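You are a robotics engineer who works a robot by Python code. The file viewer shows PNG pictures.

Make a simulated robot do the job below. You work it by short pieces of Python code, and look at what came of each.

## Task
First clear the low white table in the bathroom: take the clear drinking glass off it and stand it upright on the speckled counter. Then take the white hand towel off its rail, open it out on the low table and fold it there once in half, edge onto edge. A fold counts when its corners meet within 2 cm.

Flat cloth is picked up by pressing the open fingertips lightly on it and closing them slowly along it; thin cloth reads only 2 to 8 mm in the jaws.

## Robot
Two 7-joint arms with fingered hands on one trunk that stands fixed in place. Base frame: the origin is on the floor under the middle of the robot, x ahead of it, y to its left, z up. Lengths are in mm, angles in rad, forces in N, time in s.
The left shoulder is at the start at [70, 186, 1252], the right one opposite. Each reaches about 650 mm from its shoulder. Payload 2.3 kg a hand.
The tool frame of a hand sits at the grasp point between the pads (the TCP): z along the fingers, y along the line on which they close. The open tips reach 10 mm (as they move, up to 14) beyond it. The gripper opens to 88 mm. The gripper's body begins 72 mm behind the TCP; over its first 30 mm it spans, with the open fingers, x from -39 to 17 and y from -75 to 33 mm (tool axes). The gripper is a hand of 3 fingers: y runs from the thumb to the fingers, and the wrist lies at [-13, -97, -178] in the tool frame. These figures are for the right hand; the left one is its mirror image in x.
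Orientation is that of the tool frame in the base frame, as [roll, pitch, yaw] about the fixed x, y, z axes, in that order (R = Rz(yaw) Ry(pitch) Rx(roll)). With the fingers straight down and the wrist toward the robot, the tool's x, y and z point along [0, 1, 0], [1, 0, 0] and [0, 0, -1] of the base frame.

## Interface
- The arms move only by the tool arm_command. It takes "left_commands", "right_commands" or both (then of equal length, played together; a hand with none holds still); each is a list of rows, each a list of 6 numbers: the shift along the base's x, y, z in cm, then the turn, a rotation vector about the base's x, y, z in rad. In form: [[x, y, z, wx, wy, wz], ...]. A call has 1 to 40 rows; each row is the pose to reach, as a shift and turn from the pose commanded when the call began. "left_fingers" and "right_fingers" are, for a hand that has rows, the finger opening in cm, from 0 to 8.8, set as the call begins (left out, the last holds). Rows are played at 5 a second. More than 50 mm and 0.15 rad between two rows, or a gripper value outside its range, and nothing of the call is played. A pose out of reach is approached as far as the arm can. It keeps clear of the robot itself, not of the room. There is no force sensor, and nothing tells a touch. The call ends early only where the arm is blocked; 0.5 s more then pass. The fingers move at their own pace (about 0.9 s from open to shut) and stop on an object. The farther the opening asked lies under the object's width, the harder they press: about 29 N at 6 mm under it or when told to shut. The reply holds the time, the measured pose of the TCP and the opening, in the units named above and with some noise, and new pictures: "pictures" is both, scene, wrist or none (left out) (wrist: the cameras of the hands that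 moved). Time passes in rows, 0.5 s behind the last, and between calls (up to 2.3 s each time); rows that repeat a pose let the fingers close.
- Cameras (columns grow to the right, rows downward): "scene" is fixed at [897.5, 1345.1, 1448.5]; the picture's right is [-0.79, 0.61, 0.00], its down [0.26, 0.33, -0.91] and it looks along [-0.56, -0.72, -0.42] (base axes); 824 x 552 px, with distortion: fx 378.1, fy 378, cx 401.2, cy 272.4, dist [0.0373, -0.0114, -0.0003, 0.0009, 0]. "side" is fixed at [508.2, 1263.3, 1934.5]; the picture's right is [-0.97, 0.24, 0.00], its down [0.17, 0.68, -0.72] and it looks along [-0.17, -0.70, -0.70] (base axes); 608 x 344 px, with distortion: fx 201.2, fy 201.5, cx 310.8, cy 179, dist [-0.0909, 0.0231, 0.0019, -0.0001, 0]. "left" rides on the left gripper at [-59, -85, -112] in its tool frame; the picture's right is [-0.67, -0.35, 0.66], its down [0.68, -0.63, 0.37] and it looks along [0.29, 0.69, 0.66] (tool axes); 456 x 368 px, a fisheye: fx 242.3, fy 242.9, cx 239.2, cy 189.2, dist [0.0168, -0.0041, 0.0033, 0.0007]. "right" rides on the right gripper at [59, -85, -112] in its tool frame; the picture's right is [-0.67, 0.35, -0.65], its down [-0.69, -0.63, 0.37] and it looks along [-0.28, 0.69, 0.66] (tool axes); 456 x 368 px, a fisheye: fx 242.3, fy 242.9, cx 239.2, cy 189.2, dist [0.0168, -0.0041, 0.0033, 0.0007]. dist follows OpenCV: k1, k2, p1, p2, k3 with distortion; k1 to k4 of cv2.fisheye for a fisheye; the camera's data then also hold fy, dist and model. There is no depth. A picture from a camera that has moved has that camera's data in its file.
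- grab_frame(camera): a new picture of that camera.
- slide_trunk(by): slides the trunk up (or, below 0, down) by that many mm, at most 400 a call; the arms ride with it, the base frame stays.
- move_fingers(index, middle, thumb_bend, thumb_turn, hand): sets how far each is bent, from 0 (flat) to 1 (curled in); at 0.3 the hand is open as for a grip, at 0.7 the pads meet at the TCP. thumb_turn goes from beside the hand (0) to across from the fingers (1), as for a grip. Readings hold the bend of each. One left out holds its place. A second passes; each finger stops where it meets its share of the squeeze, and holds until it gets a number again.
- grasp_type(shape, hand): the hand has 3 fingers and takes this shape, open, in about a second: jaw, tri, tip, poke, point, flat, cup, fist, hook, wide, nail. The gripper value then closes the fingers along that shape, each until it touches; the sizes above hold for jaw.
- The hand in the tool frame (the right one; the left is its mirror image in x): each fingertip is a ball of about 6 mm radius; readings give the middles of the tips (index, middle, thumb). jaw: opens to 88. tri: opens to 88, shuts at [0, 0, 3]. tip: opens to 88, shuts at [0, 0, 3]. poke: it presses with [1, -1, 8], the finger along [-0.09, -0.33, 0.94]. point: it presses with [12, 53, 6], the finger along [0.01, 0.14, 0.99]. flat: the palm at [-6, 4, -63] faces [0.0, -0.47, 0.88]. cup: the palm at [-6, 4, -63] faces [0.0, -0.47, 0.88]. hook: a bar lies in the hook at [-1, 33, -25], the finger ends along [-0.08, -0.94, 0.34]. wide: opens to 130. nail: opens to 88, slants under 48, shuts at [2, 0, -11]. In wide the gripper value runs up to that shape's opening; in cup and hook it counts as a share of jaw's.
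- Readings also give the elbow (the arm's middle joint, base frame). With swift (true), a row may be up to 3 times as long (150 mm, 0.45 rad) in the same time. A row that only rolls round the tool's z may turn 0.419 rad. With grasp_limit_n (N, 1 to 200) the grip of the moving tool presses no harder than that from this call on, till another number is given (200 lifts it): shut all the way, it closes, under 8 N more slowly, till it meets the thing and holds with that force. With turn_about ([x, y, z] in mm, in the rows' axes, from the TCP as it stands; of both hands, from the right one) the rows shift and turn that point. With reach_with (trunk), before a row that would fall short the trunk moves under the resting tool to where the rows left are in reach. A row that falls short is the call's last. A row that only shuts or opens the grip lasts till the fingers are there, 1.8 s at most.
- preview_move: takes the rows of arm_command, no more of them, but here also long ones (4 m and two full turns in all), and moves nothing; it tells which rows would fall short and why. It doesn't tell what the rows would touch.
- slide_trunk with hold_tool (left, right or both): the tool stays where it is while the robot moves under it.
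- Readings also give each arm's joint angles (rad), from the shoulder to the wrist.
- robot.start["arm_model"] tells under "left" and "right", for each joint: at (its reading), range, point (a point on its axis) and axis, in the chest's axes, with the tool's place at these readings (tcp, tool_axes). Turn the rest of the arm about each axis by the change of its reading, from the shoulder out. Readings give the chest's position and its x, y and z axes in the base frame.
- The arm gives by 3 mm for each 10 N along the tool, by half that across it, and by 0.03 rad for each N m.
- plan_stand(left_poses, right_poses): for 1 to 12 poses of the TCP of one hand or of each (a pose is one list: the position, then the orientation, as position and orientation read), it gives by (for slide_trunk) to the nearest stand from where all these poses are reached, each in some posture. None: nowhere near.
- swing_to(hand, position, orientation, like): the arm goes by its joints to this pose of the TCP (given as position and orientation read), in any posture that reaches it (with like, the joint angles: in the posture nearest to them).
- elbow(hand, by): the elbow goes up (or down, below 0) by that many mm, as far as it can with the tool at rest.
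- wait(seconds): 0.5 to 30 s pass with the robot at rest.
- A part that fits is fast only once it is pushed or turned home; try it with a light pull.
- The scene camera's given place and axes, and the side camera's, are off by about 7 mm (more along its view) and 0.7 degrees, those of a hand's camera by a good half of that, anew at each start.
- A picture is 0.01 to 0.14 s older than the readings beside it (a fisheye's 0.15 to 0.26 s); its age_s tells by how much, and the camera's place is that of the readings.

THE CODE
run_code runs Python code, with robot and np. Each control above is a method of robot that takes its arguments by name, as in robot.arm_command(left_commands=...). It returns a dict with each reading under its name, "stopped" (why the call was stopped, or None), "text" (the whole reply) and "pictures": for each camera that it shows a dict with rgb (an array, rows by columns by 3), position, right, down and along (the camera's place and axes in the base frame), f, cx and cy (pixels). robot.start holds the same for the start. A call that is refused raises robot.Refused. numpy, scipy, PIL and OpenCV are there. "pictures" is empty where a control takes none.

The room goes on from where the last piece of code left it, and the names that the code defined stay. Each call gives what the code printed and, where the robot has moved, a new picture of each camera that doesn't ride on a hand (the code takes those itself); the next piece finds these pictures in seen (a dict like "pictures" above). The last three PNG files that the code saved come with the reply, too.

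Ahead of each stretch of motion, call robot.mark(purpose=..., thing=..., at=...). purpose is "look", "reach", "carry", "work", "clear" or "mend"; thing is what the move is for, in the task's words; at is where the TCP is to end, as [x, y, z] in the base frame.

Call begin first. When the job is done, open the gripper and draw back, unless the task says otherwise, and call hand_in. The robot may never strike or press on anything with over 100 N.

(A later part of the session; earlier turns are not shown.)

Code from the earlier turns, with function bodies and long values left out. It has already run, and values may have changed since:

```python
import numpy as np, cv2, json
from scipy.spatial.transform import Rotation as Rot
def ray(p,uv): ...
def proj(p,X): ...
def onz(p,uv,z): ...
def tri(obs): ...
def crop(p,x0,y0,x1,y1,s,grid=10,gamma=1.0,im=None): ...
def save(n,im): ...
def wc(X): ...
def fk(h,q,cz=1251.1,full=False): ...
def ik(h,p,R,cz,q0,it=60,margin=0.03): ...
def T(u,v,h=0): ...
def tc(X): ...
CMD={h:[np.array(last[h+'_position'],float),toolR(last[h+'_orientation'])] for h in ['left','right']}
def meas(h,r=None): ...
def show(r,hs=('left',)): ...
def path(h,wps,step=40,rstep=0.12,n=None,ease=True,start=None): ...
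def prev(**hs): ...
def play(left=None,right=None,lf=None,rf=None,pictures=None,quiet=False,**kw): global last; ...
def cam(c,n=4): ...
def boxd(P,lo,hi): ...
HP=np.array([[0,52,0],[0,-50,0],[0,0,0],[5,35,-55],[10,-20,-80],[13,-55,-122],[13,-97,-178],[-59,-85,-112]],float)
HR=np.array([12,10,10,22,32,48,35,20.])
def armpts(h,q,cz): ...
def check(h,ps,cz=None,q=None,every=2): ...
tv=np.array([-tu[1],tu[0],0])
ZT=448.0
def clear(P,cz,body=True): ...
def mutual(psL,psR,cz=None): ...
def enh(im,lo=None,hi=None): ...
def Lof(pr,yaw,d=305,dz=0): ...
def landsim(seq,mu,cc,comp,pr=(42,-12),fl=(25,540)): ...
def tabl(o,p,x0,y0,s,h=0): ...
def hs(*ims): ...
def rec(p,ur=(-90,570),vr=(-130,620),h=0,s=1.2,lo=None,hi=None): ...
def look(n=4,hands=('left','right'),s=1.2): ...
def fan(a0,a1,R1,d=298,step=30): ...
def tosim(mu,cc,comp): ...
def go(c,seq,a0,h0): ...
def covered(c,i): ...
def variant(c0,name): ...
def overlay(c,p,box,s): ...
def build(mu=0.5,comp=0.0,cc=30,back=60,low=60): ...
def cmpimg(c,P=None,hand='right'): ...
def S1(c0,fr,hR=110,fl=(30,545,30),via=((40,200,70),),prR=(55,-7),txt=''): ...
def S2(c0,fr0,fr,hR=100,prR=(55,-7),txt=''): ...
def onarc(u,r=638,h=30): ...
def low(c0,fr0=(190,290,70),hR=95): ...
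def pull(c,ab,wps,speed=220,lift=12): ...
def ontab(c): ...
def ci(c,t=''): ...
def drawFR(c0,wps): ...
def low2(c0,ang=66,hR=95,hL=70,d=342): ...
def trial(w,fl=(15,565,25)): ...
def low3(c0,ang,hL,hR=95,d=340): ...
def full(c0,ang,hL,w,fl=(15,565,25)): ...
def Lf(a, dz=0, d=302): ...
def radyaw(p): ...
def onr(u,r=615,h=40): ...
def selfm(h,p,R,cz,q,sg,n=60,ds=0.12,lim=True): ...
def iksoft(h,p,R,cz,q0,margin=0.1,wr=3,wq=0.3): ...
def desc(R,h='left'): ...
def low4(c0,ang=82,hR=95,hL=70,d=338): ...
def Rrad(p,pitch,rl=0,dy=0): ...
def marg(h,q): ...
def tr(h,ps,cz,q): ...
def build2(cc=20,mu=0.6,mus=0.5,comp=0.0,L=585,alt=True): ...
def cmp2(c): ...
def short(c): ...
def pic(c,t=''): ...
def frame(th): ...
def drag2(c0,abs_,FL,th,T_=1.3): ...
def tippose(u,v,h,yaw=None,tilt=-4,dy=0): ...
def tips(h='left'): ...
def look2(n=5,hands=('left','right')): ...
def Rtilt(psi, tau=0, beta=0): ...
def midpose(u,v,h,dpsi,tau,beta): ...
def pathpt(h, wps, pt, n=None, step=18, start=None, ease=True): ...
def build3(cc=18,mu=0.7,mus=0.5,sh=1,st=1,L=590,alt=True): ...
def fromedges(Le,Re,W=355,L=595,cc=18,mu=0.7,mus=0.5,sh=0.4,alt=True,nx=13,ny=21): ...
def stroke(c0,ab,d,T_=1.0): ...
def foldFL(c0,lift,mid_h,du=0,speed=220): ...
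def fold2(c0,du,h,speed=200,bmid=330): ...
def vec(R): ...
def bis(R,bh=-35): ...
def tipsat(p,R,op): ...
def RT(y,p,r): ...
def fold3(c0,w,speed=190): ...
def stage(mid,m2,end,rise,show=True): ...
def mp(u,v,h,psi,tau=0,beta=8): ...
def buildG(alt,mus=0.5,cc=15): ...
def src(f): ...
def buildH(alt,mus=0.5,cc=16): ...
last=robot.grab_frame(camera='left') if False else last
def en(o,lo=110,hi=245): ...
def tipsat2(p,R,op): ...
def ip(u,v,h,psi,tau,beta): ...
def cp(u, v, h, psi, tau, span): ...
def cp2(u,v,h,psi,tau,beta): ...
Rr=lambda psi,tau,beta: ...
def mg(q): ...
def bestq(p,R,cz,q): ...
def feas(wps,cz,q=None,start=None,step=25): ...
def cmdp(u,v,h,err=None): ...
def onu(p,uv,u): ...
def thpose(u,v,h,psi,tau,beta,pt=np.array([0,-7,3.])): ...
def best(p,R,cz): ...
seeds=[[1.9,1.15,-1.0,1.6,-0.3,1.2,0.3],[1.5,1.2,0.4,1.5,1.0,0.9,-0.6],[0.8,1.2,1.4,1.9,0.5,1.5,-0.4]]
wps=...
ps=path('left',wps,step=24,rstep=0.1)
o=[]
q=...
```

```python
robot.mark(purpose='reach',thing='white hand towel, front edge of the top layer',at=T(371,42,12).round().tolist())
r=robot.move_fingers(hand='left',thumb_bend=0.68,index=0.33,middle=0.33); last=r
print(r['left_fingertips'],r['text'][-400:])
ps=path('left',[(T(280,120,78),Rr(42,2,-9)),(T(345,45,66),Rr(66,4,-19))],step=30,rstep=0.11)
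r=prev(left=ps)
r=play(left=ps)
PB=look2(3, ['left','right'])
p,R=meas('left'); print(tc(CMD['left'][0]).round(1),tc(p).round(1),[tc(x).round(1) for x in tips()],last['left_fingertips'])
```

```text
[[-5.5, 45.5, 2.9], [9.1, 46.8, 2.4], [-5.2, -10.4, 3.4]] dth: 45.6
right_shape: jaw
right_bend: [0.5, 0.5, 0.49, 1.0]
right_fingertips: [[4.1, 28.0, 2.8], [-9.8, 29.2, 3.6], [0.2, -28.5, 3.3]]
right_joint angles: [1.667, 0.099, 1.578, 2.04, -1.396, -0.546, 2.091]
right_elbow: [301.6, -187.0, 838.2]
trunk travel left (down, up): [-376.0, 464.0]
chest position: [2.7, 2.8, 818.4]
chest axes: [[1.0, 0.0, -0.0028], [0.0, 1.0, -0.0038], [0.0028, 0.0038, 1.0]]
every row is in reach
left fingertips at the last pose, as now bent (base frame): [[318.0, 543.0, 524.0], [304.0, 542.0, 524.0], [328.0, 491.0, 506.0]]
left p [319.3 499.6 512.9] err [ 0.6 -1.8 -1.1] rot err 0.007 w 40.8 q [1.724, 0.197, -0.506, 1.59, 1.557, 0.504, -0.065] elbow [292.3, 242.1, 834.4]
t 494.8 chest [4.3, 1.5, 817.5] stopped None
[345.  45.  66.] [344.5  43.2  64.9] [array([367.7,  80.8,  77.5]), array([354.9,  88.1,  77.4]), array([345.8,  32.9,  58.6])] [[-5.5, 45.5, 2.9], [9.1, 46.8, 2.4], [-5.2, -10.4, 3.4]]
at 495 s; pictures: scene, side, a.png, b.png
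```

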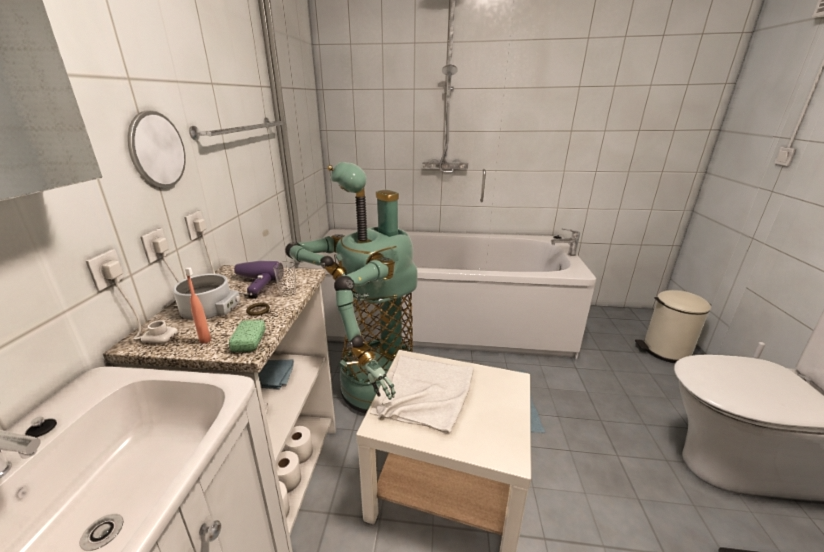

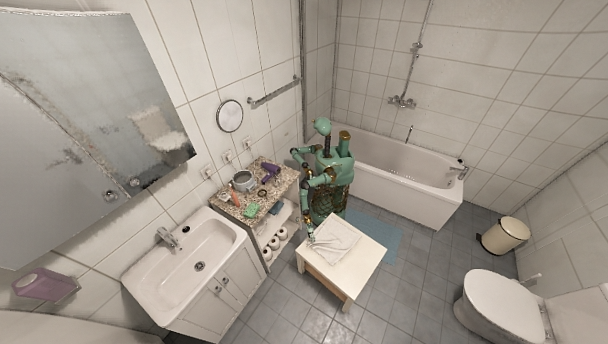

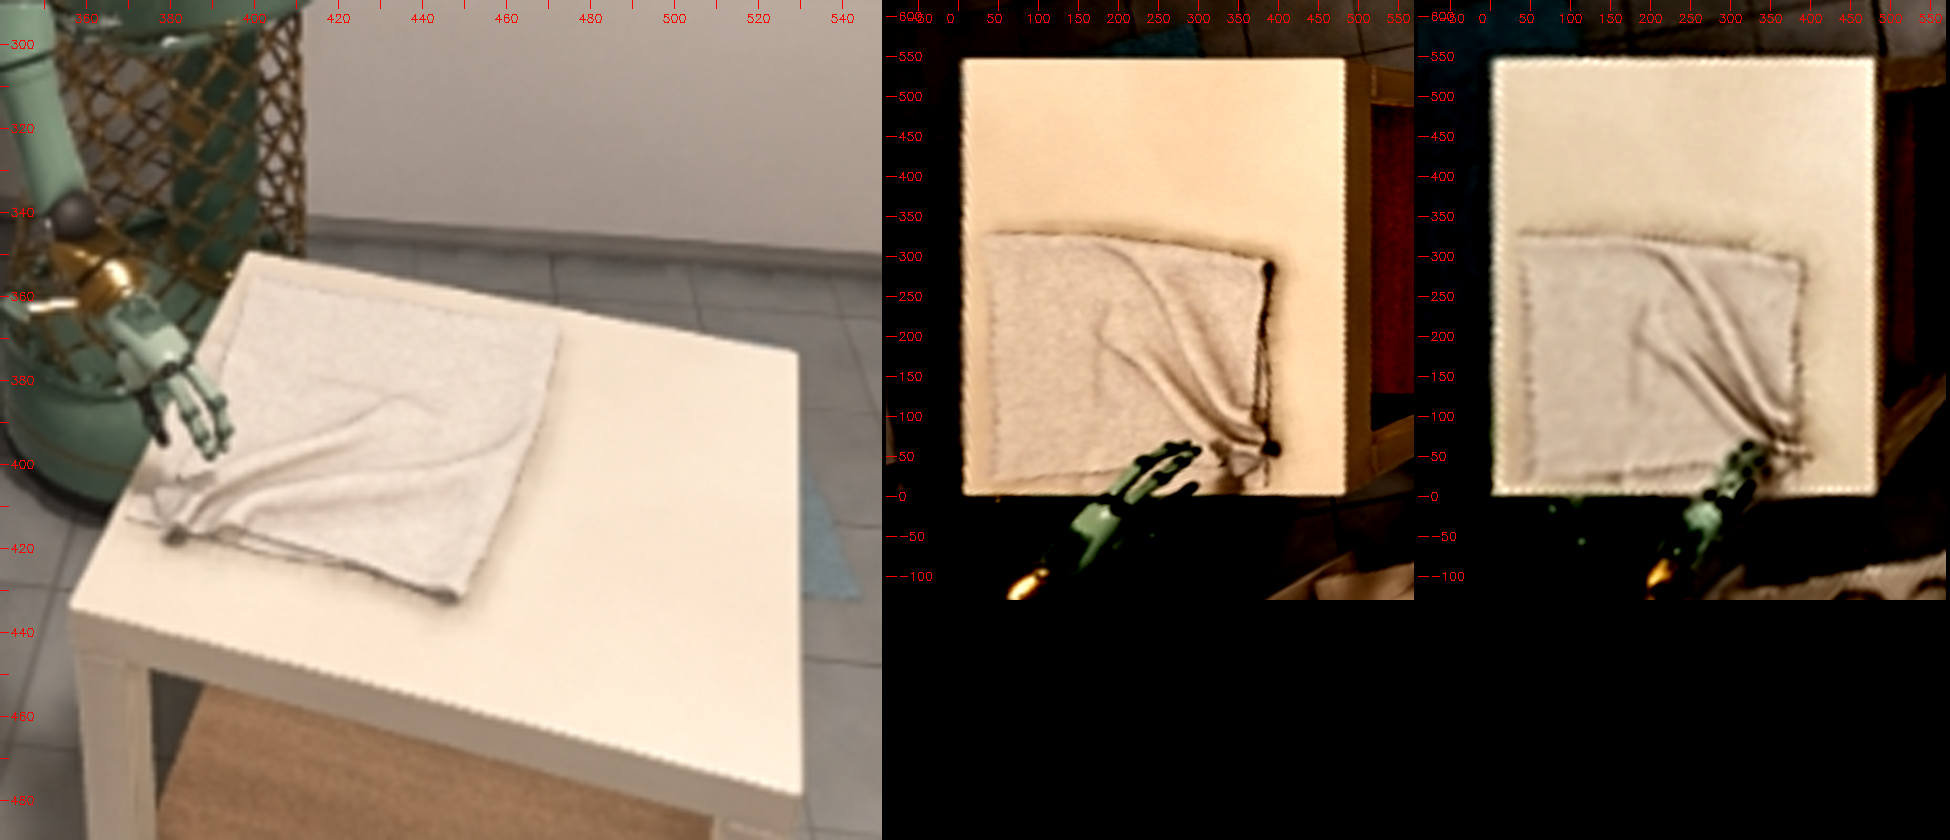

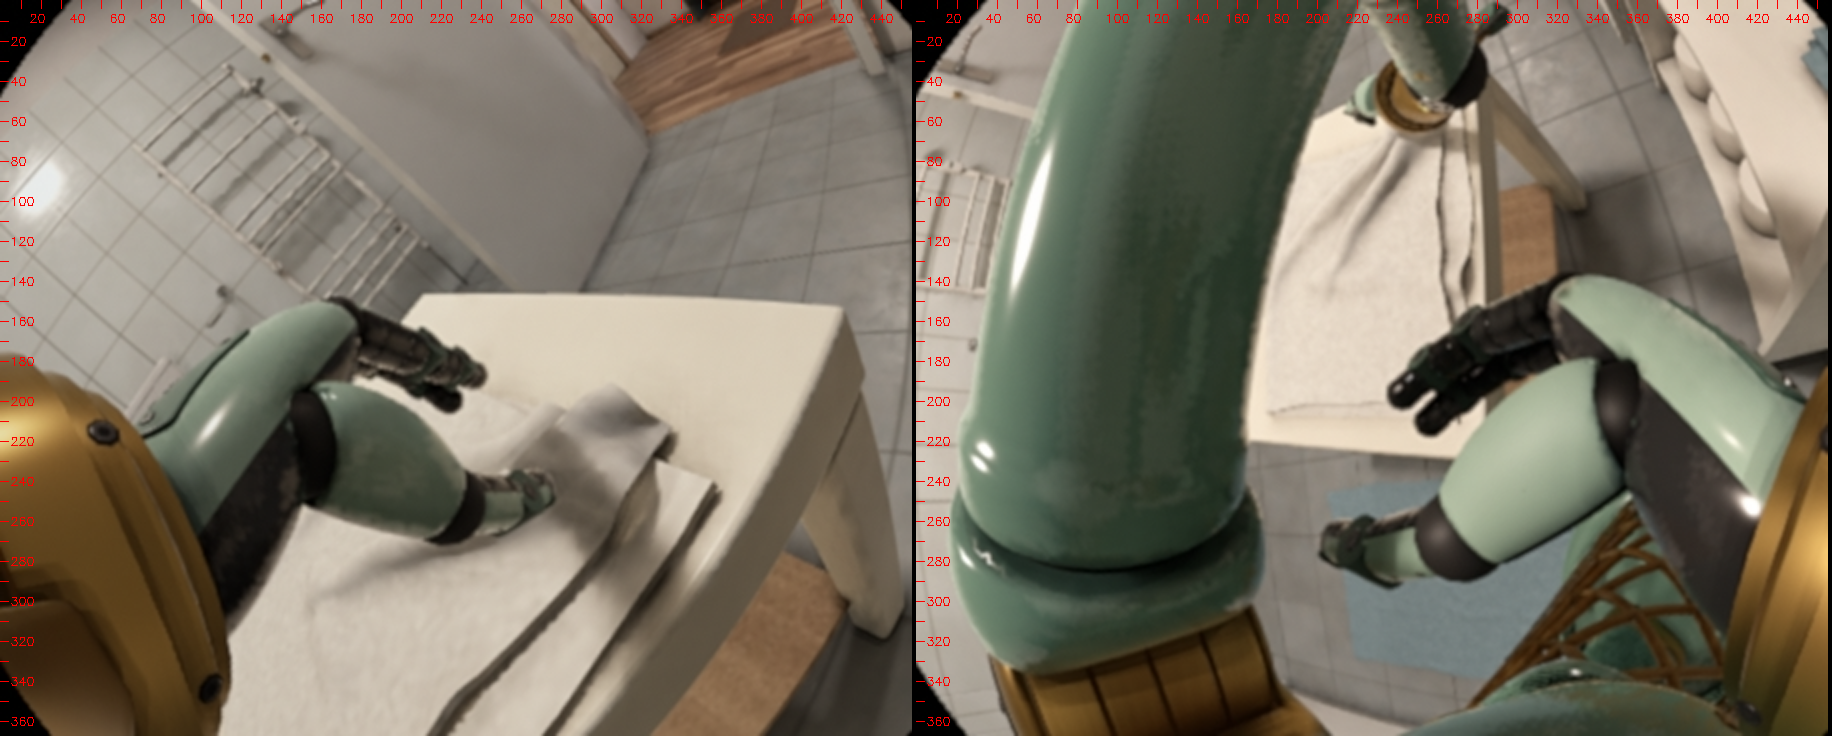

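```python
TH=np.array(last['left_fingertips'][2]); cz=last['chest position'][2]
q0=np.array(last['left_joint angles'])
def rep(q):
    p,R,P,A=fk('left',q,cz,True); X,r_,_,_=armpts('left',q,cz); B,rb,_,_=armpts('right',np.array(last['right_joint angles']),cz)
    return tc(p+R@TH).round(0).tolist(),'elb',P[3].round(0).tolist(),'env',int((clear(X[3:],cz)-r_[3:]).min()),'mut',int((np.linalg.norm(X[:,None]-B[None],axis=2)-r_[:,None]-rb[None]).min())
print(rep(q0))
pe,Re=thpose(366,2,42,76,5,-28,TH)
run=[thpose(368,10,16,78,5,-30,TH),thpose(371,42,12,78,5,-30,TH),thpose(300,50,12,78,3,-30,TH),thpose(220,48,12,75,0,-28,TH),thpose(150,38,12,72,0,-22,TH),thpose(90,32,12,70,0,-18,TH)]
for like in ([1.5,0.45,0.1,1.2,1.5,1.0,-0.3],[1.3,0.8,0.7,1.1,1.1,1.4,-0.5],[1.0,0.9,1.2,1.1,0.8,1.6,-0.6]):
    q1,e,a=ik('left',pe,Re,cz,like); print('target',q1.round(2).tolist(),round(e,1))
    for s in (0.25,0.5,0.75,1): print('   ',rep(q0+(q1-q0)*s))
    q=q1
    for i,(p,R) in enumerate(path('left',run,step=15,start=(pe,Re))):
        q,e,a=ik('left',p,R,cz,q)
        if i%4==3: print('      run',q.round(1).tolist(),round(e),rep(q))
```

```text
([345.0, 32.0, 61.0], 'elb', [293.0, 242.0, 832.0], 'env', 53, 'mut', 89)
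target [1.53, 0.43, 0.08, 1.09, 1.61, 1.18, -0.41] 0.0
    ([356.0, 15.0, 46.0], 'elb', [291.0, 252.0, 820.0], 'env', 62, 'mut', 86)
    ([363.0, 4.0, 39.0], 'elb', [288.0, 261.0, 808.0], 'env', 71, 'mut', 83)
    ([367.0, -1.0, 38.0], 'elb', [283.0, 271.0, 797.0], 'env', 56, 'mut', 83)
    ([366.0, 2.0, 42.0], 'elb', [278.0, 280.0, 787.0], 'env', 44, 'mut', 83)
      run [1.3, 0.5, 0.1, 0.8, 1.7, 1.2, -0.5] 0 ([373.0, 32.0, 13.0], 'elb', [263.0, 283.0, 739.0], 'env', 47, 'mut', 64)
      run [1.4, 0.5, 0.0, 1.2, 1.6, 1.1, -0.2] 0 ([324.0, 49.0, 12.0], 'elb', [270.0, 290.0, 770.0], 'env', 46, 'mut', 83)
      run [1.5, 0.4, -0.0, 1.6, 1.5, 1.1, 0.1] 0 ([266.0, 50.0, 12.0], 'elb', [276.0, 285.0, 787.0], 'env', 47, 'mut', 86)
      run [1.6, 0.4, -0.0, 1.9, 1.3, 1.1, 0.3] 0 ([208.0, 47.0, 12.0], 'elb', [280.0, 277.0, 791.0], 'env', 50, 'mut', 60)
      run [1.5, 0.4, -0.0, 2.1, 1.2, 1.2, 0.7] 0 ([150.0, 38.0, 12.0], 'elb', [282.0, 270.0, 783.0], 'env', 53, 'mut', 29)
      run [1.4, 0.3, 0.1, 2.3, 1.0, 1.3, 0.9] 0 ([95.0, 32.0, 12.0], 'elb', [279.0, 261.0, 756.0], 'env', 56, 'mut', 5)
target [1.39, 0.72, 0.71, 1.09, 1.09, 1.51, -0.49] 0.1
    ([337.0, -2.0, 17.0], 'elb', [287.0, 264.0, 811.0], 'env', 64, 'mut', 86)
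    ([341.0, -27.0, 2.0], 'elb', [277.0, 285.0, 792.0], 'env', 50, 'mut', 88)
    ([355.0, -28.0, 13.0], 'elb', [263.0, 305.0, 778.0], 'env', 43, 'mut', 92)
    ([366.0, 2.0, 42.0], 'elb', [247.0, 325.0, 768.0], 'env', 44, 'mut', 94)
      run [1.2, 0.6, 0.7, 0.8, 1.1, 1.4, -0.6] 0 ([373.0, 32.0, 13.0], 'elb', [243.0, 311.0, 731.0], 'env', 47, 'mut', 70)
      run [1.3, 0.8, 0.7, 1.2, 1.1, 1.5, -0.3] 0 ([324.0, 49.0, 12.0], 'elb', [229.0, 341.0, 755.0], 'env', 46, 'mut', 97)
      run [1.4, 0.9, 0.6, 1.6, 1.0, 1.6, -0.1] 0 ([266.0, 50.0, 12.0], 'elb', [215.0, 357.0, 767.0], 'env', 47, 'mut', 100)
      run [1.3, 1.0, 0.6, 1.9, 1.0, 1.7, 0.1] 0 ([208.0, 47.0, 12.0], 'elb', [205.0, 366.0, 768.0], 'env', 50, 'mut', 77)
      run [1.3, 1.0, 0.6, 2.1, 0.9, 1.7, 0.3] 0 ([150.0, 38.0, 12.0], 'elb', [196.0, 370.0, 762.0], 'env', 53, 'mut', 56)
      run [1.1, 0.9, 0.6, 2.3, 0.8, 1.8, 0.5] 0 ([95.0, 32.0, 12.0], 'elb', [196.0, 363.0, 741.0], 'env', 56, 'mut', 42)
target [1.16, 0.83, 1.23, 1.09, 0.74, 1.68, -0.62] 0.0
    ([314.0, -26.0, -12.0], 'elb', [285.0, 267.0, 798.0], 'env', 34, 'mut', 81)
    ([315.0, -69.0, -32.0], 'elb', [269.0, 291.0, 770.0], 'env', 21, 'mut', 83)
    ([343.0, -64.0, -9.0], 'elb', [249.0, 316.0, 752.0], 'env', 16, 'mut', 82)
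    ([366.0, 2.0, 42.0], 'elb', [223.0, 340.0, 743.0], 'env', 44, 'mut', 91)
      run [1.0, 0.7, 1.2, 0.8, 0.8, 1.5, -0.7] 0 ([373.0, 32.0, 13.0], 'elb', [226.0, 321.0, 716.0], 'env', 47, 'mut', 71)
      run [1.0, 0.9, 1.2, 1.2, 0.7, 1.7, -0.5] 0 ([324.0, 49.0, 12.0], 'elb', [199.0, 357.0, 732.0], 'env', 46, 'mut', 100)
      run [1.0, 1.1, 1.2, 1.6, 0.7, 1.8, -0.3] 0 ([266.0, 50.0, 12.0], 'elb', [177.0, 374.0, 740.0], 'env', 47, 'mut', 104)
      run [1.0, 1.1, 1.2, 1.9, 0.7, 1.9, -0.1] 0 ([208.0, 47.0, 12.0], 'elb', [161.0, 384.0, 742.0], 'env', 50, 'mut', 84)
      run [0.9, 1.2, 1.1, 2.1, 0.7, 1.9, 0.1] 0 ([150.0, 38.0, 12.0], 'elb', [147.0, 388.0, 740.0], 'env', 53, 'mut', 68)
      run [0.8, 1.1, 1.0, 2.3, 0.6, 2.0, 0.3] 0 ([95.0, 32.0, 12.0], 'elb', [147.0, 383.0, 727.0], 'env', 56, 'mut', 60)
at 495 s; pictures: none, as the robot has not moved
```

```python
p,R,P,A=fk('left',q0,cz,True)
sh,wr,el=P[1],P[5],P[3]; ax=(wr-sh)/np.linalg.norm(wr-sh); c0=sh+ax*((el-sh)@ax)
for ang in range(-100,41,20):
    e_=c0+Rot.from_rotvec(ax*np.radians(ang)).apply(el-c0); print(ang,e_.round(0))
print(sh.round(0),wr.round(0))
pr,Rr0=meas('right'); print(pr.round(0),tc(pr).round(0),Rr0.round(2))
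```

```text
-100 [154. 395. 772.]
-80 [185. 385. 809.]
-60 [219. 361. 835.]
-40 [250. 326. 849.]
-20 [276. 285. 848.]
0 [293. 242. 832.]
20 [299. 202. 804.]
40 [294. 171. 767.]
[ 70. 186. 818.] [320. 346. 649.]
[156. 183. 749.] [  30. -124.  301.] [[ 0.3  0.5 -0.8]
 [ 0.6  0.5  0.6]
 [ 0.7 -0.7 -0.1]]
at 495 s; pictures: none, as the robot has not moved
```

```python
pe,Re=thpose(364,4,56,76,5,-27,TH)
q1,e,a=ik('left',pe,Re,cz,[1.5,0.62,0.36,1.15,1.3,1.3,-0.42]); print(q1.round(2).tolist(),e)
for s in (0.25,0.5,0.75,1): print('   ',rep(q0+(q1-q0)*s))
q=q1
for i,(p,R) in enumerate(path('left',run,step=15,start=(pe,Re))):
    q,e,a=ik('left',p,R,cz,q)
    if i%4==3: print('      run',q.round(1).tolist(),round(e),rep(q))
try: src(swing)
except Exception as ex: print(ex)
```

```text
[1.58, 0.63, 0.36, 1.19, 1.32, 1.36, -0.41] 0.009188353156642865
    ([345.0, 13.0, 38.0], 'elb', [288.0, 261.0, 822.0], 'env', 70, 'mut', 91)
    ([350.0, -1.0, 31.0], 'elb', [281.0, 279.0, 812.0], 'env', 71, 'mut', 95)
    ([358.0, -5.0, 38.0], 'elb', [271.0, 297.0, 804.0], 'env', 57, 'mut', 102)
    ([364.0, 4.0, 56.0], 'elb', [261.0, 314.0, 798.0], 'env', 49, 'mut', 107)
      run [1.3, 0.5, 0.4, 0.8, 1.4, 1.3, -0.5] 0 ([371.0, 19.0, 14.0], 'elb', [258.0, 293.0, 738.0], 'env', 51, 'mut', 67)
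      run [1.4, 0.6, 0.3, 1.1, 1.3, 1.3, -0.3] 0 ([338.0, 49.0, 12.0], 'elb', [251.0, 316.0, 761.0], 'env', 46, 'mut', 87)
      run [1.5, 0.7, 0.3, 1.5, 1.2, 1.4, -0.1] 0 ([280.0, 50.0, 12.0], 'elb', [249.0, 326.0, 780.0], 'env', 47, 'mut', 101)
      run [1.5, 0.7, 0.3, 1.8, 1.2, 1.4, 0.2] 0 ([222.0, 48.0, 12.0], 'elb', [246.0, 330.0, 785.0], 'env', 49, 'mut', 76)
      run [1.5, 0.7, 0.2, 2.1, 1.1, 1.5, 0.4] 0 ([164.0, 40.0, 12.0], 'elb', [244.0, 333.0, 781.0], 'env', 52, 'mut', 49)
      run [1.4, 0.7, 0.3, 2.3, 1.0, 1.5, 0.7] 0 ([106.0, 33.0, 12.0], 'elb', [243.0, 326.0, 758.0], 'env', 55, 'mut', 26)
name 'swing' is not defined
at 495 s; pictures: none, as the robot has not moved
```

```python
r=robot.swing_to(hand='left',position=pe.round(1).tolist(),orientation=Rot.from_matrix(Re).as_euler('xyz').round(4).tolist(),like=q1.round(3).tolist()); last=r
CMD['left']=[pe.copy(),Re.copy()]; show(r,('left',))
PB=look2(5, ['left','right'])
p,R=meas('left'); print(tc(CMD['left'][0]).round(1),tc(p).round(1),[tc(x).round(1) for x in tips()],last['left_fingertips'])
L=PB['left'];S=PB['scene']
save('c.png',hs(enh(crop(L,220,170,380,330,6),50,230),enh(crop(S,364,396,404,426,22),60,250)))
```

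```text
left p [348.7 484.  510.9] err [-1.   0.  -0.4] rot err 0.003 w 40.8 q [1.604, 0.623, 0.332, 1.223, 1.335, 1.353, -0.387] elbow [257.9, 315.4, 801.8]
t 496.6 chest [4.3, 1.7, 818.0] stopped None
[360.6  13.   63.3] [359.8  13.6  62.9] [array([375.3,  52.7,  81.4]), array([361.5,  57.7,  81.3]), array([363.2,   4.6,  55.6])] [[-5.5, 45.5, 2.9], [9.1, 46.8, 2.4], [-5.2, -10.4, 3.4]]
at 497 s; pictures: scene, side, a.png, b.png, c.png
```

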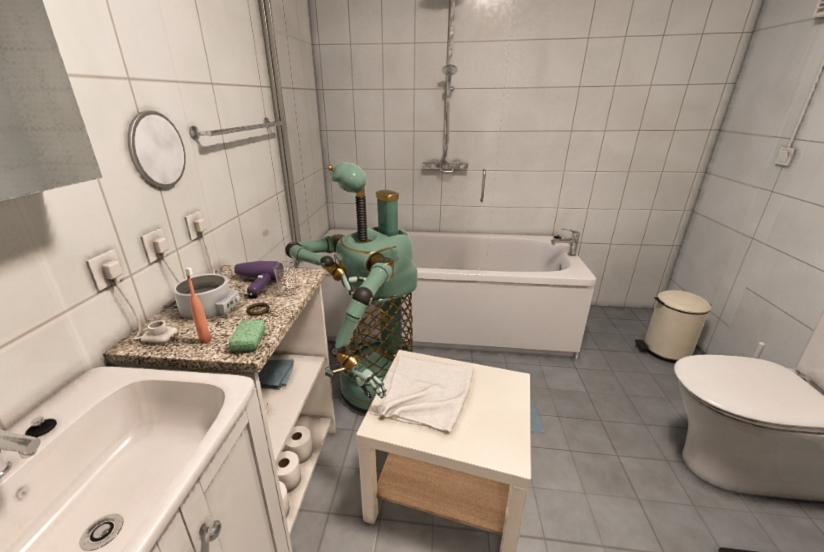

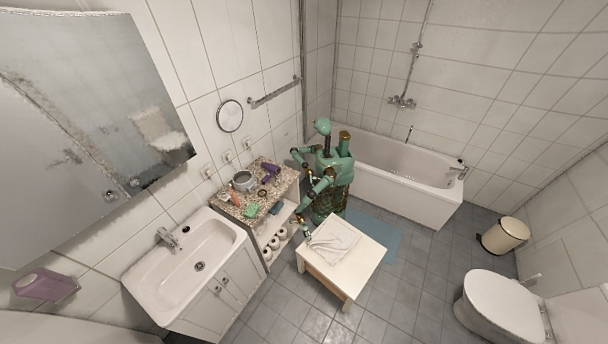

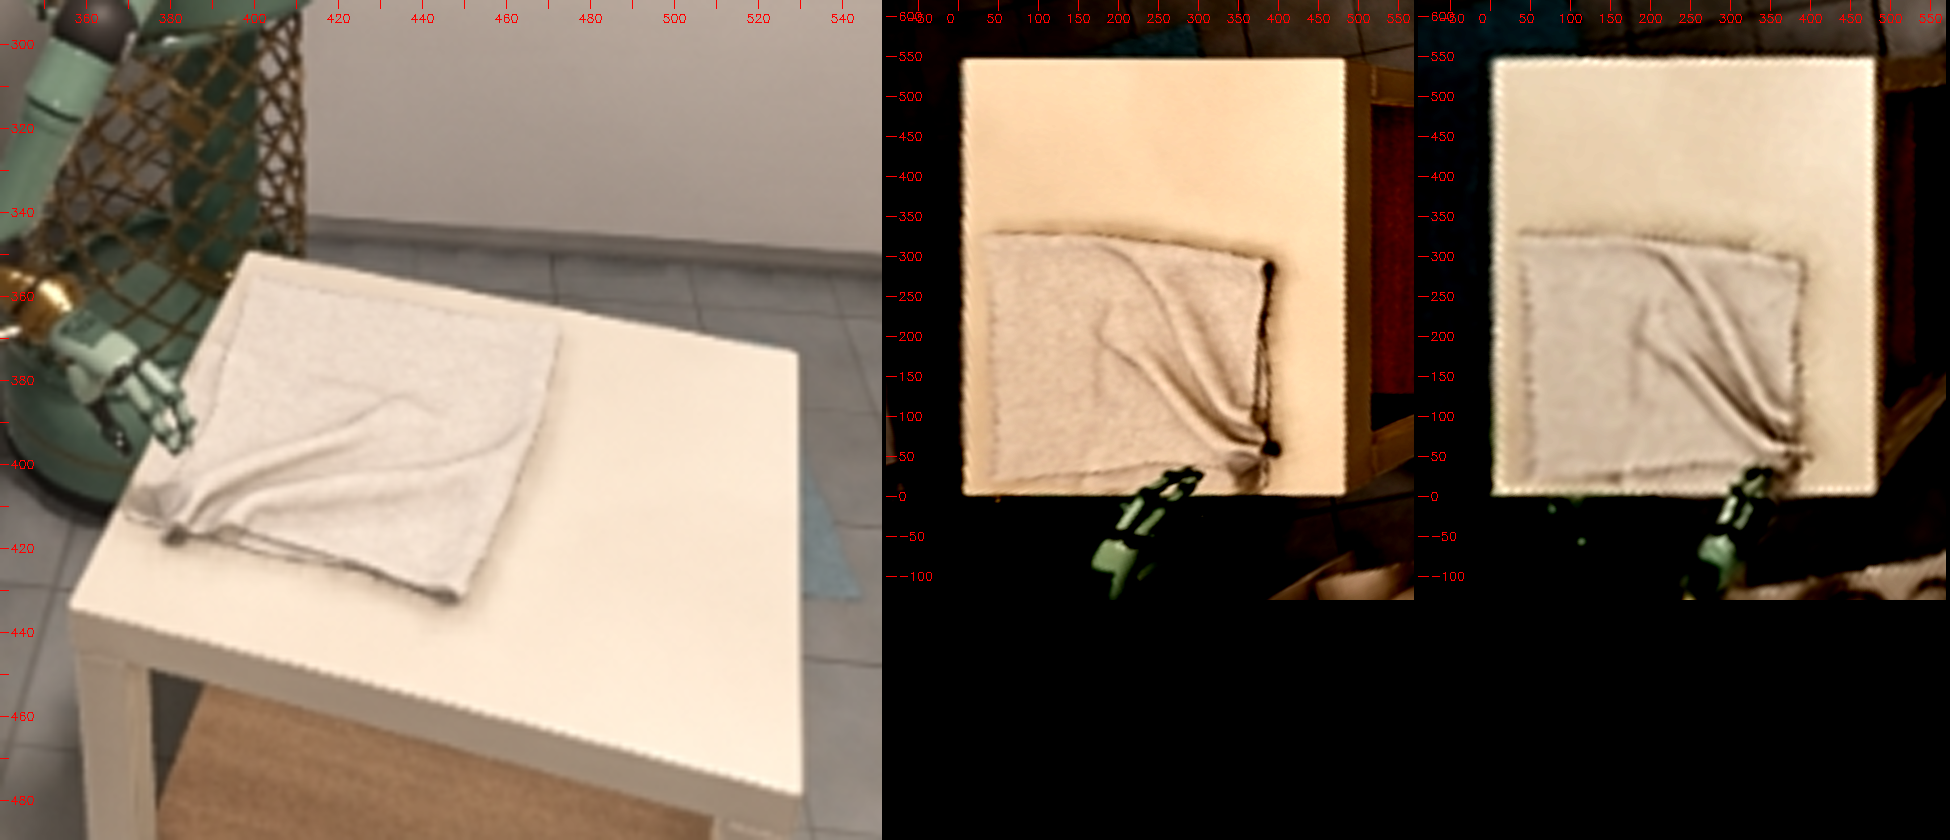

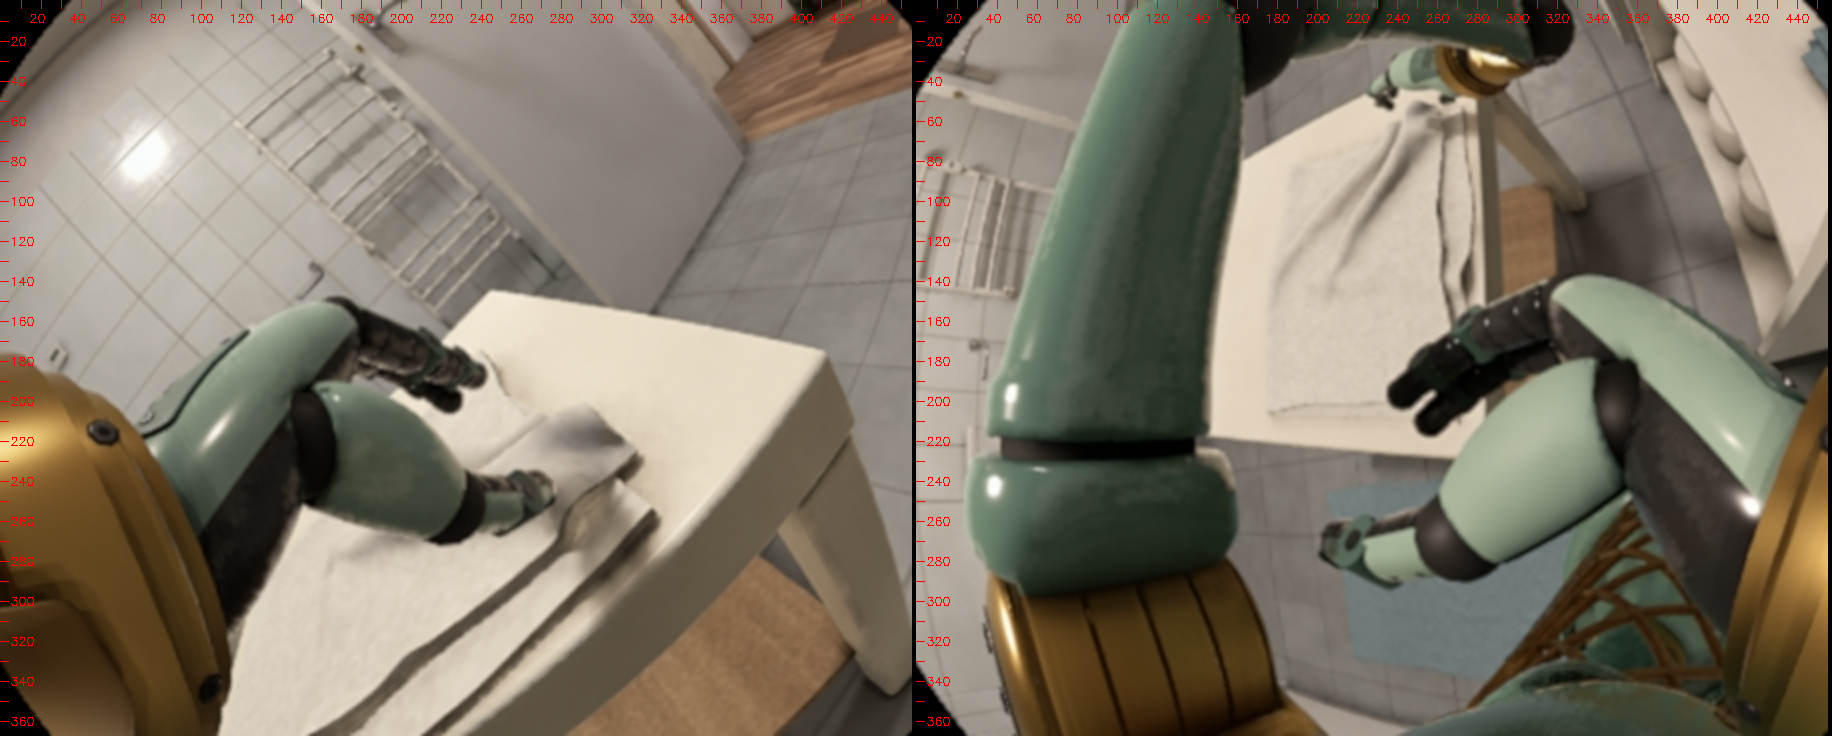

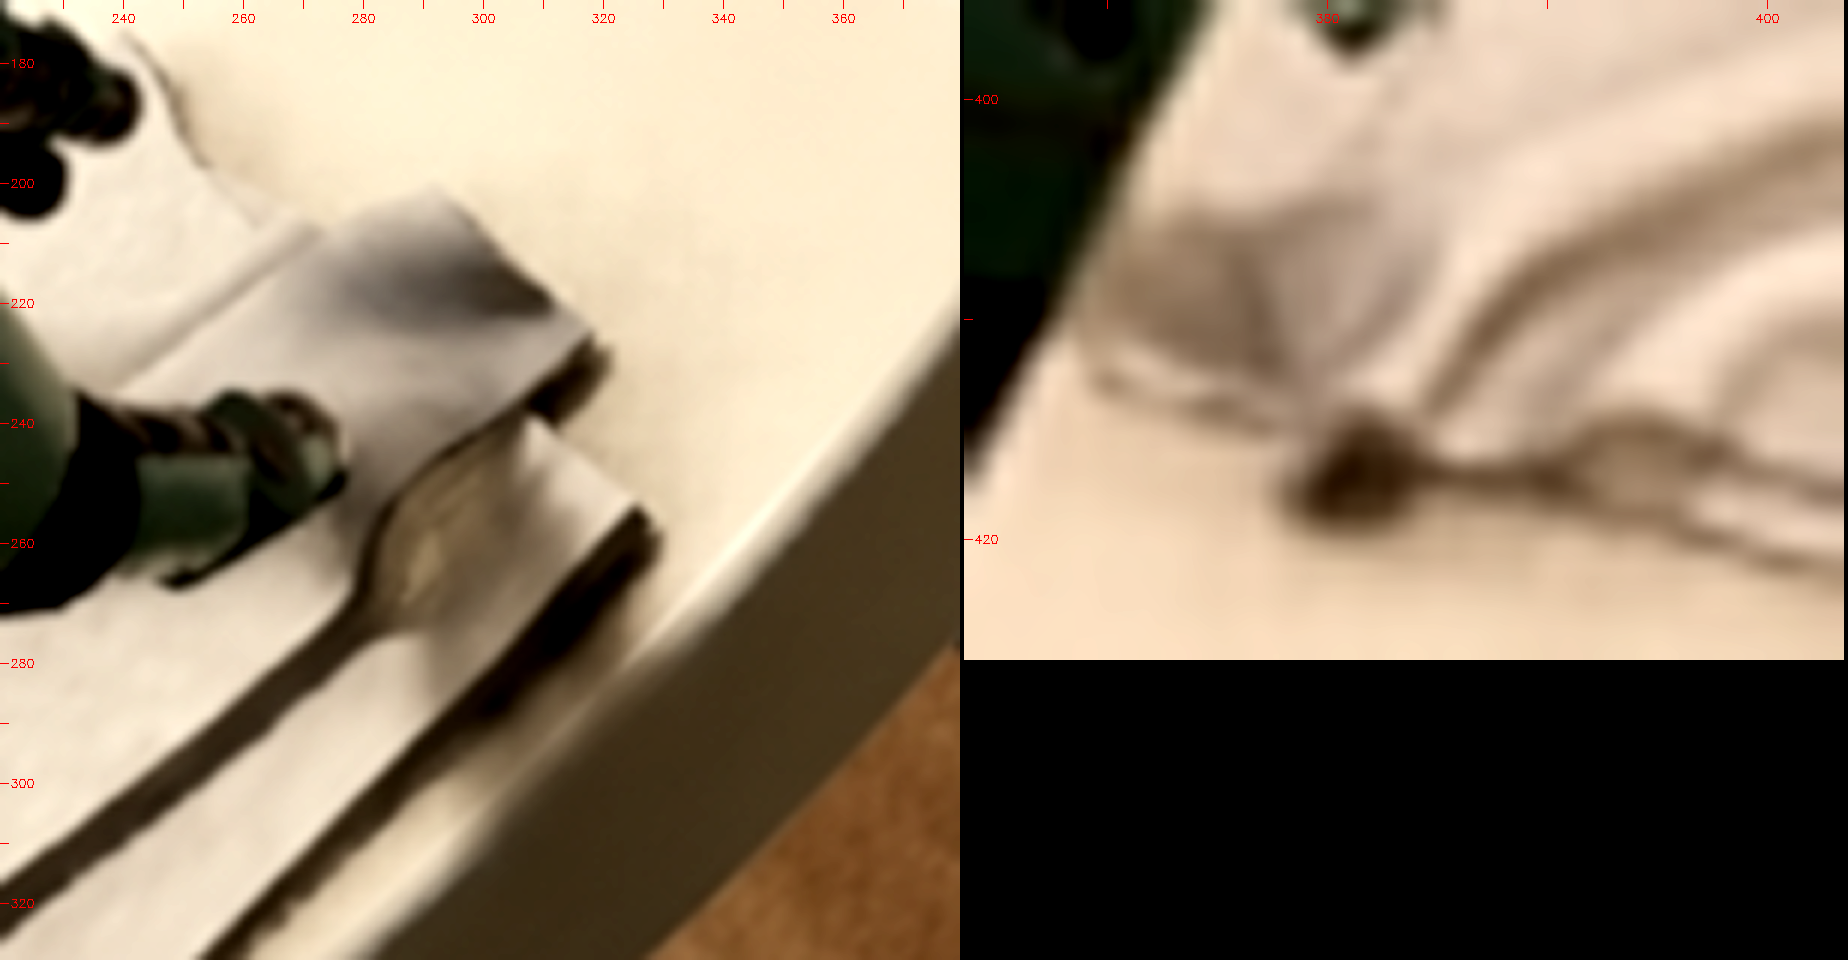

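```python
print('cam',tc(L['position']).round(0))
def onv(p,uv,v):
    d=ray(p,uv); o=p['position']; t=(v-tc(o)[1])/(d@tv); return tc(o+t*d)
for nm,uv,h in [('NR',(325.5,253.5),4),('NR',(325.5,253.5),6),('tbl corner',(413,174),0),('tbl edge',(330,276),0),('tbl edge',(276,329),0),('FR',(318.3,224.5),8),('FR',(318.3,224.5),10),('crest',(288,249),20),('crest',(288,249),17),('foot',(279,268),10),('near',(250,292),10),('near',(220,316),10),('near',(205,327),10),('near',(180,350),10),('near',(158,366),10),('low',(290,290),4),('low',(252,329),4),('low',(217,366),4)]:
    print(nm,h,tc(onz(L,uv,ZT+h)).round(1))
X,e=tri([(L,(288,249)),(S,(376.7,408))]);print(tc(X).round(1),e)
X,e=tri([(L,(318.3,224.5)),(S,(378.3,416.5))]);print(tc(X).round(1),e)
X,e=tri([(L,(292,200.5)),(S,(381.8,413.7))]);print(tc(X).round(1),e)
D=cam('side',10);S=cam('scene',10)
save('a.png',hs(enh(rec(D,ur=(0,460),vr=(-30,360),h=8,s=2),150,240),enh(rec(S,ur=(0,460),vr=(-30,360),h=8,s=2),170,250)))
```

```text
cam [ 377. -122.  137.]
NR 4 [386.6  20.5   4. ]
NR 6 [386.4  18.4   6. ]
tbl corner 0 [481.1   3.2   0. ]
tbl edge 0 [376.4   4.    0. ]
tbl edge 0 [319.7   2.6   0. ]
FR 8 [401.5  48.2   8. ]
FR 10 [401.1  45.6  10. ]
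crest 20 [368.6  39.6  20. ]
crest 17 [368.4  43.7  17. ]
foot 10 [351.3  43.2  10. ]
near 10 [317.6  47.3  10. ]
near 10 [279.2  50.8  10. ]
near 10 [258.3  53.2  10. ]
near 10 [218.7  50.   10. ]
near 10 [179.   51.5  10. ]
low 4 [346.8  20.2   4. ]
low 4 [302.8  16.    4. ]
low 4 [258.7   7.1   4. ]
[370.4  35.9  20.8] [array([ 2.8, -0.2]), array([ 0.4, -0.6])]
[399.8  49.3   9.1] [array([-2.5,  0.2]), array([-0.4,  0.5])]
[402.2  66.   32.9] [array([ 1.5, -0.1]), array([ 0.2, -0.4])]
at 497 s; pictures: a.png
```

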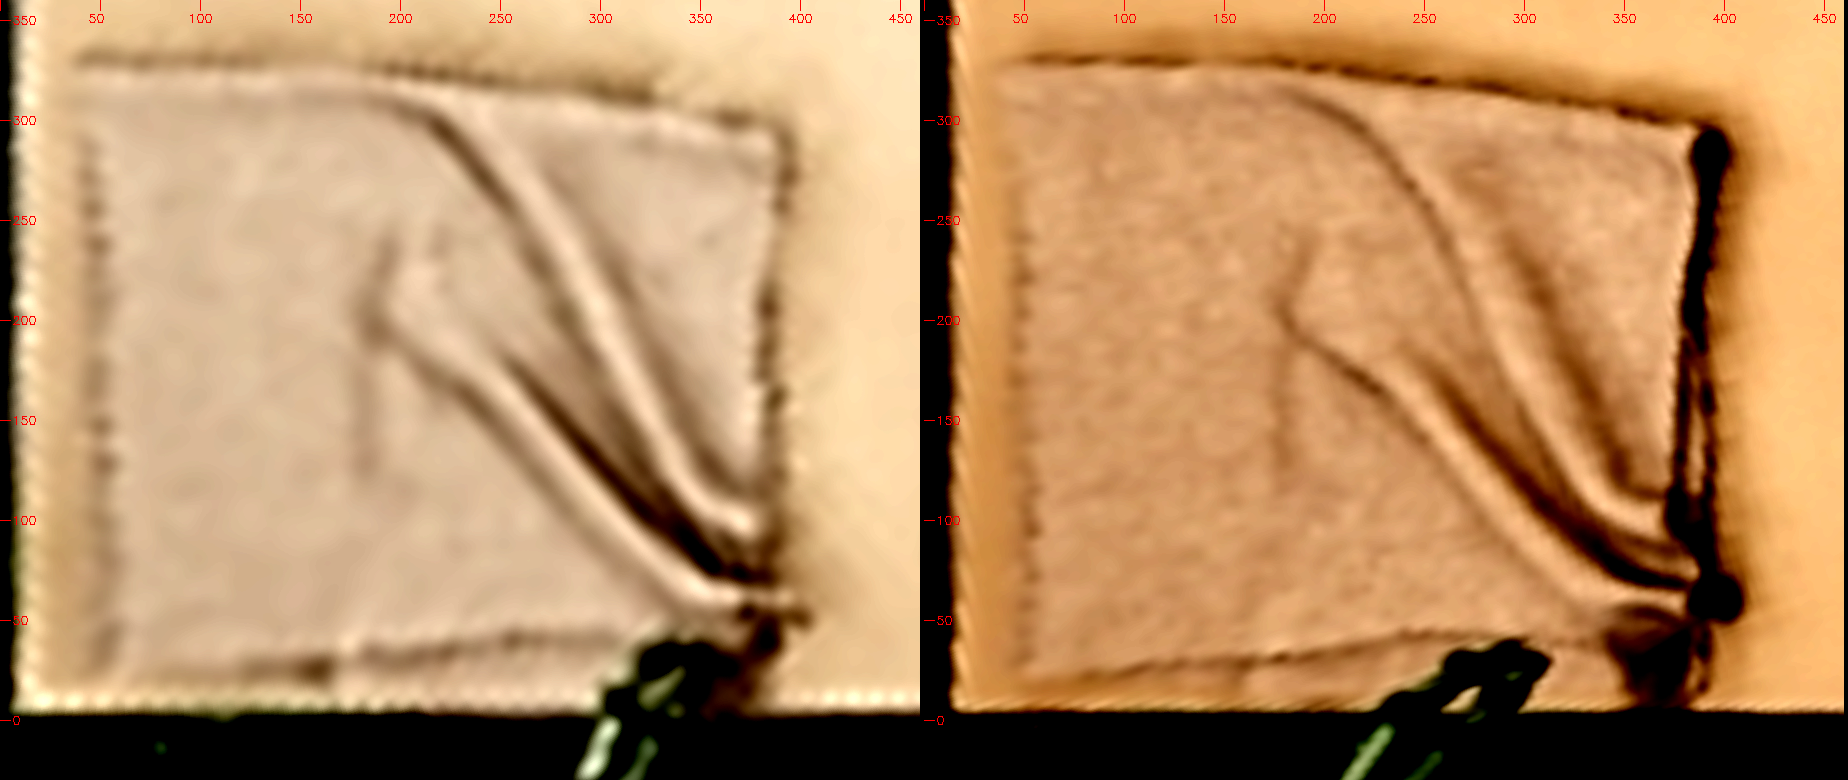

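```python
S=cam('scene',24);D=cam('side',24)
save('c.png',hs(enh(crop(S,386,345,426,375,24),175,250),enh(crop(D,320,208,350,232,30),170,250)))
save('a.png',hs(enh(rec(S,ur=(-10,190),vr=(-10,130),h=8,s=4.5),185,245),enh(rec(D,ur=(-10,190),vr=(-10,130),h=8,s=4.5),175,240)))
print(proj(PB['right'],np.array([T(52,20,5),T(72,18,10)])).round(0))
```

```text
[[274. 203.]
 [273. 193.]]
at 497 s; pictures: c.png, a.png
```

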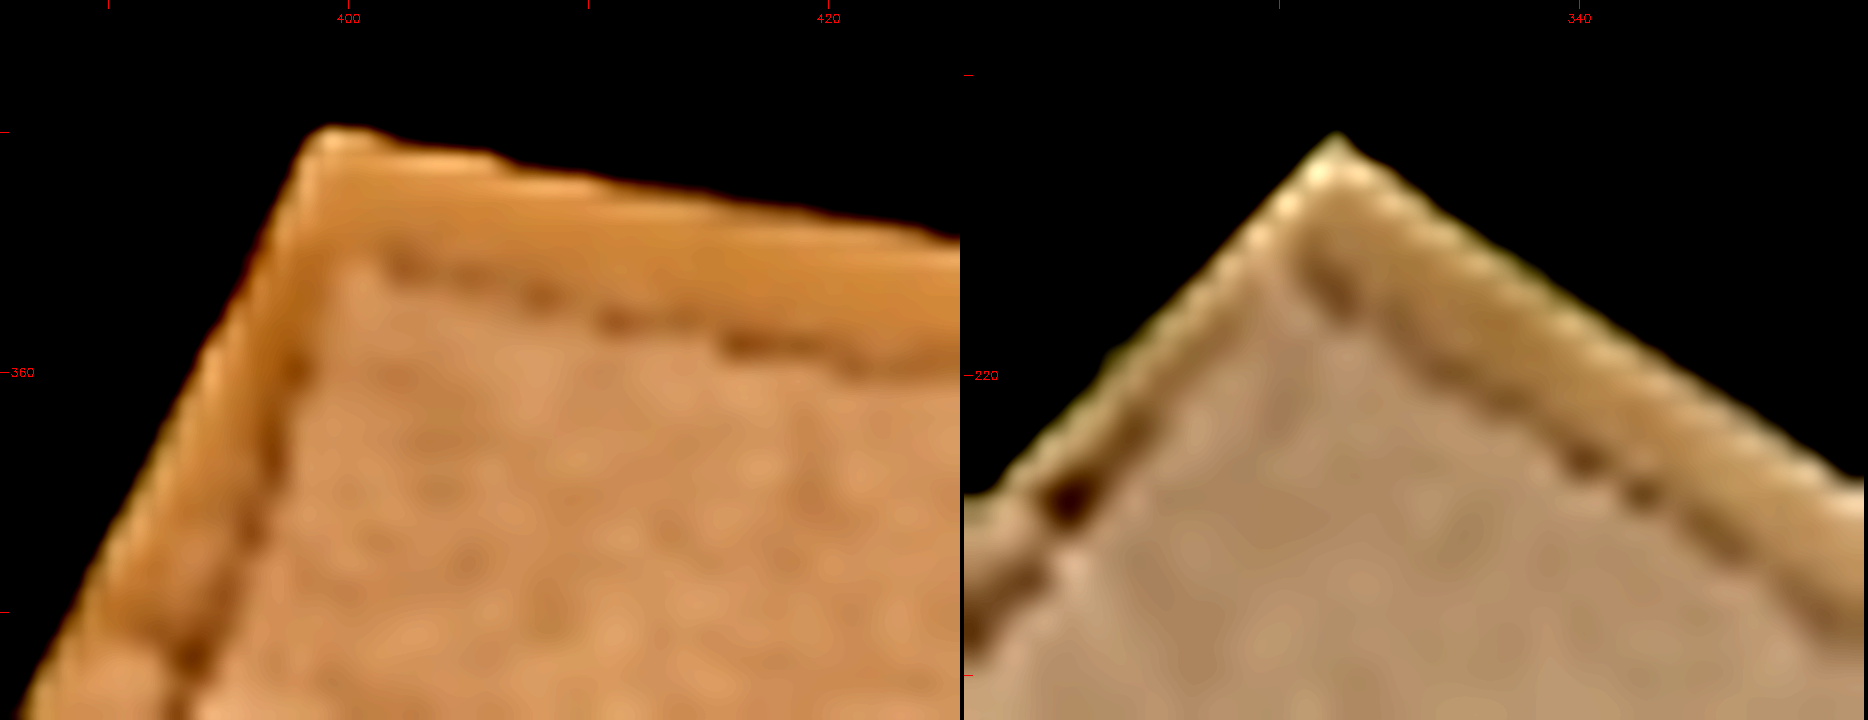

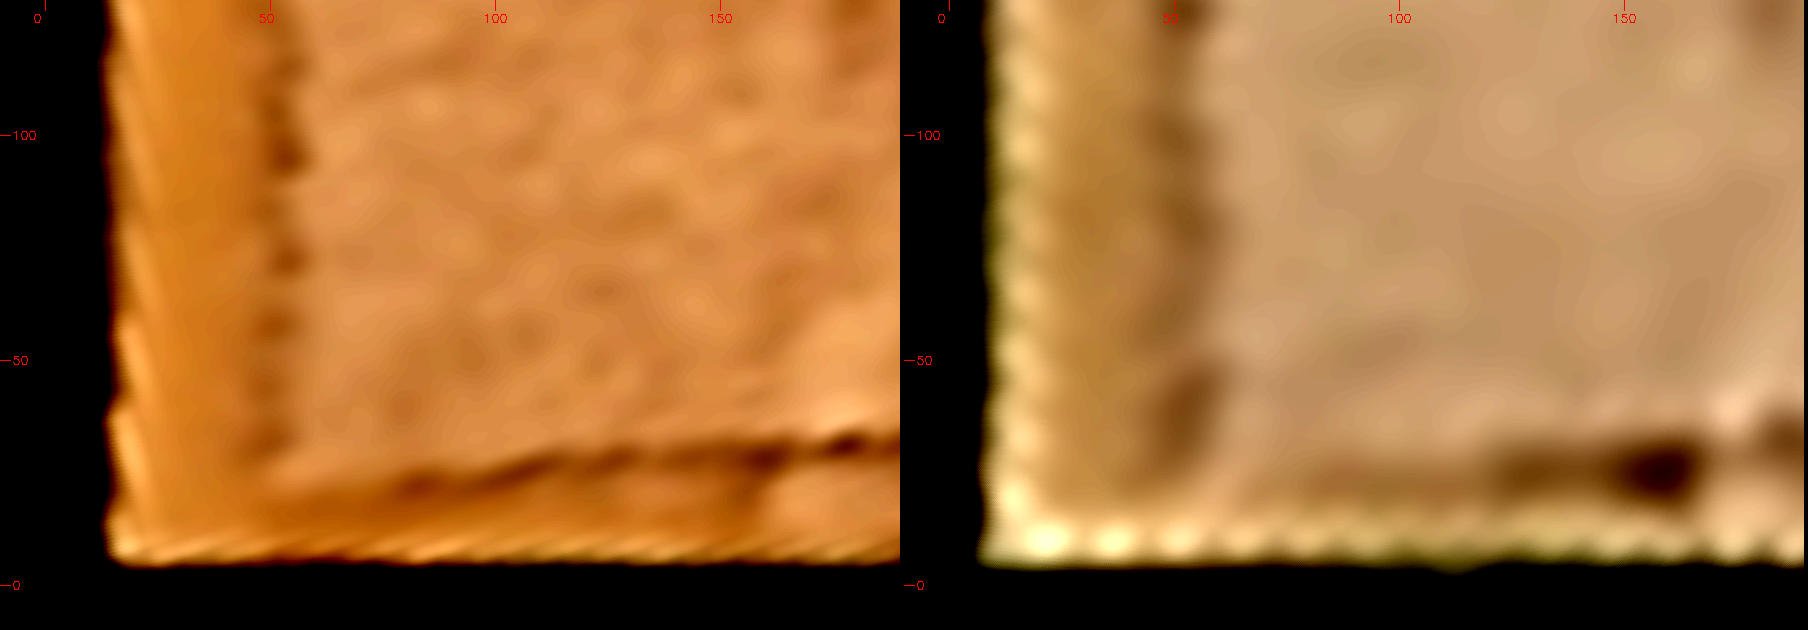

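```python
o1=(78,5,-30)
wps=[thpose(367,15,26,*o1,TH),thpose(369,28,15.5,*o1,TH),thpose(369.5,38,14.5,*o1,TH),thpose(369,50,14.5,*o1,TH)]
ps=pathpt('left',wps,TH,step=9)
r=prev(left=ps)
robot.mark(purpose='reach',thing='white hand towel, front edge of the top layer',at=T(369,50,15).round().tolist())
r=play(left=ps)
PB=look2(3, ['left'])
print([tc(x).round(1) for x in tips()],last['left_fingertips'])
L=PB['left'];S=PB['scene']
save('c.png',hs(enh(crop(L,200,170,360,330,6),40,230),enh(crop(S,364,396,404,426,22),60,250)))
```

```text
every row is in reach
left fingertips at the last pose, as now bent (base frame): [[317.0, 564.0, 491.0], [303.0, 560.0, 490.0], [335.0, 519.0, 463.0]]
left p [326.9 523.  468.3] err [-0.7 -1.  -1.9] rot err 0.006 w 40.8 q [1.326, 0.611, 0.356, 0.902, 1.367, 1.241, -0.45] elbow [251.9, 308.5, 754.5]
t 498.8 chest [4.2, 1.9, 818.0] stopped None
[array([378.2,  96.7,  40.7]), array([364.2, 101.3,  40.7]), array([367.8,  49.5,  12.6])] [[-5.5, 45.5, 2.9], [9.1, 46.8, 2.4], [-5.2, -10.4, 3.4]]
at 499 s; pictures: scene, side, a.png, b.png, c.png
```

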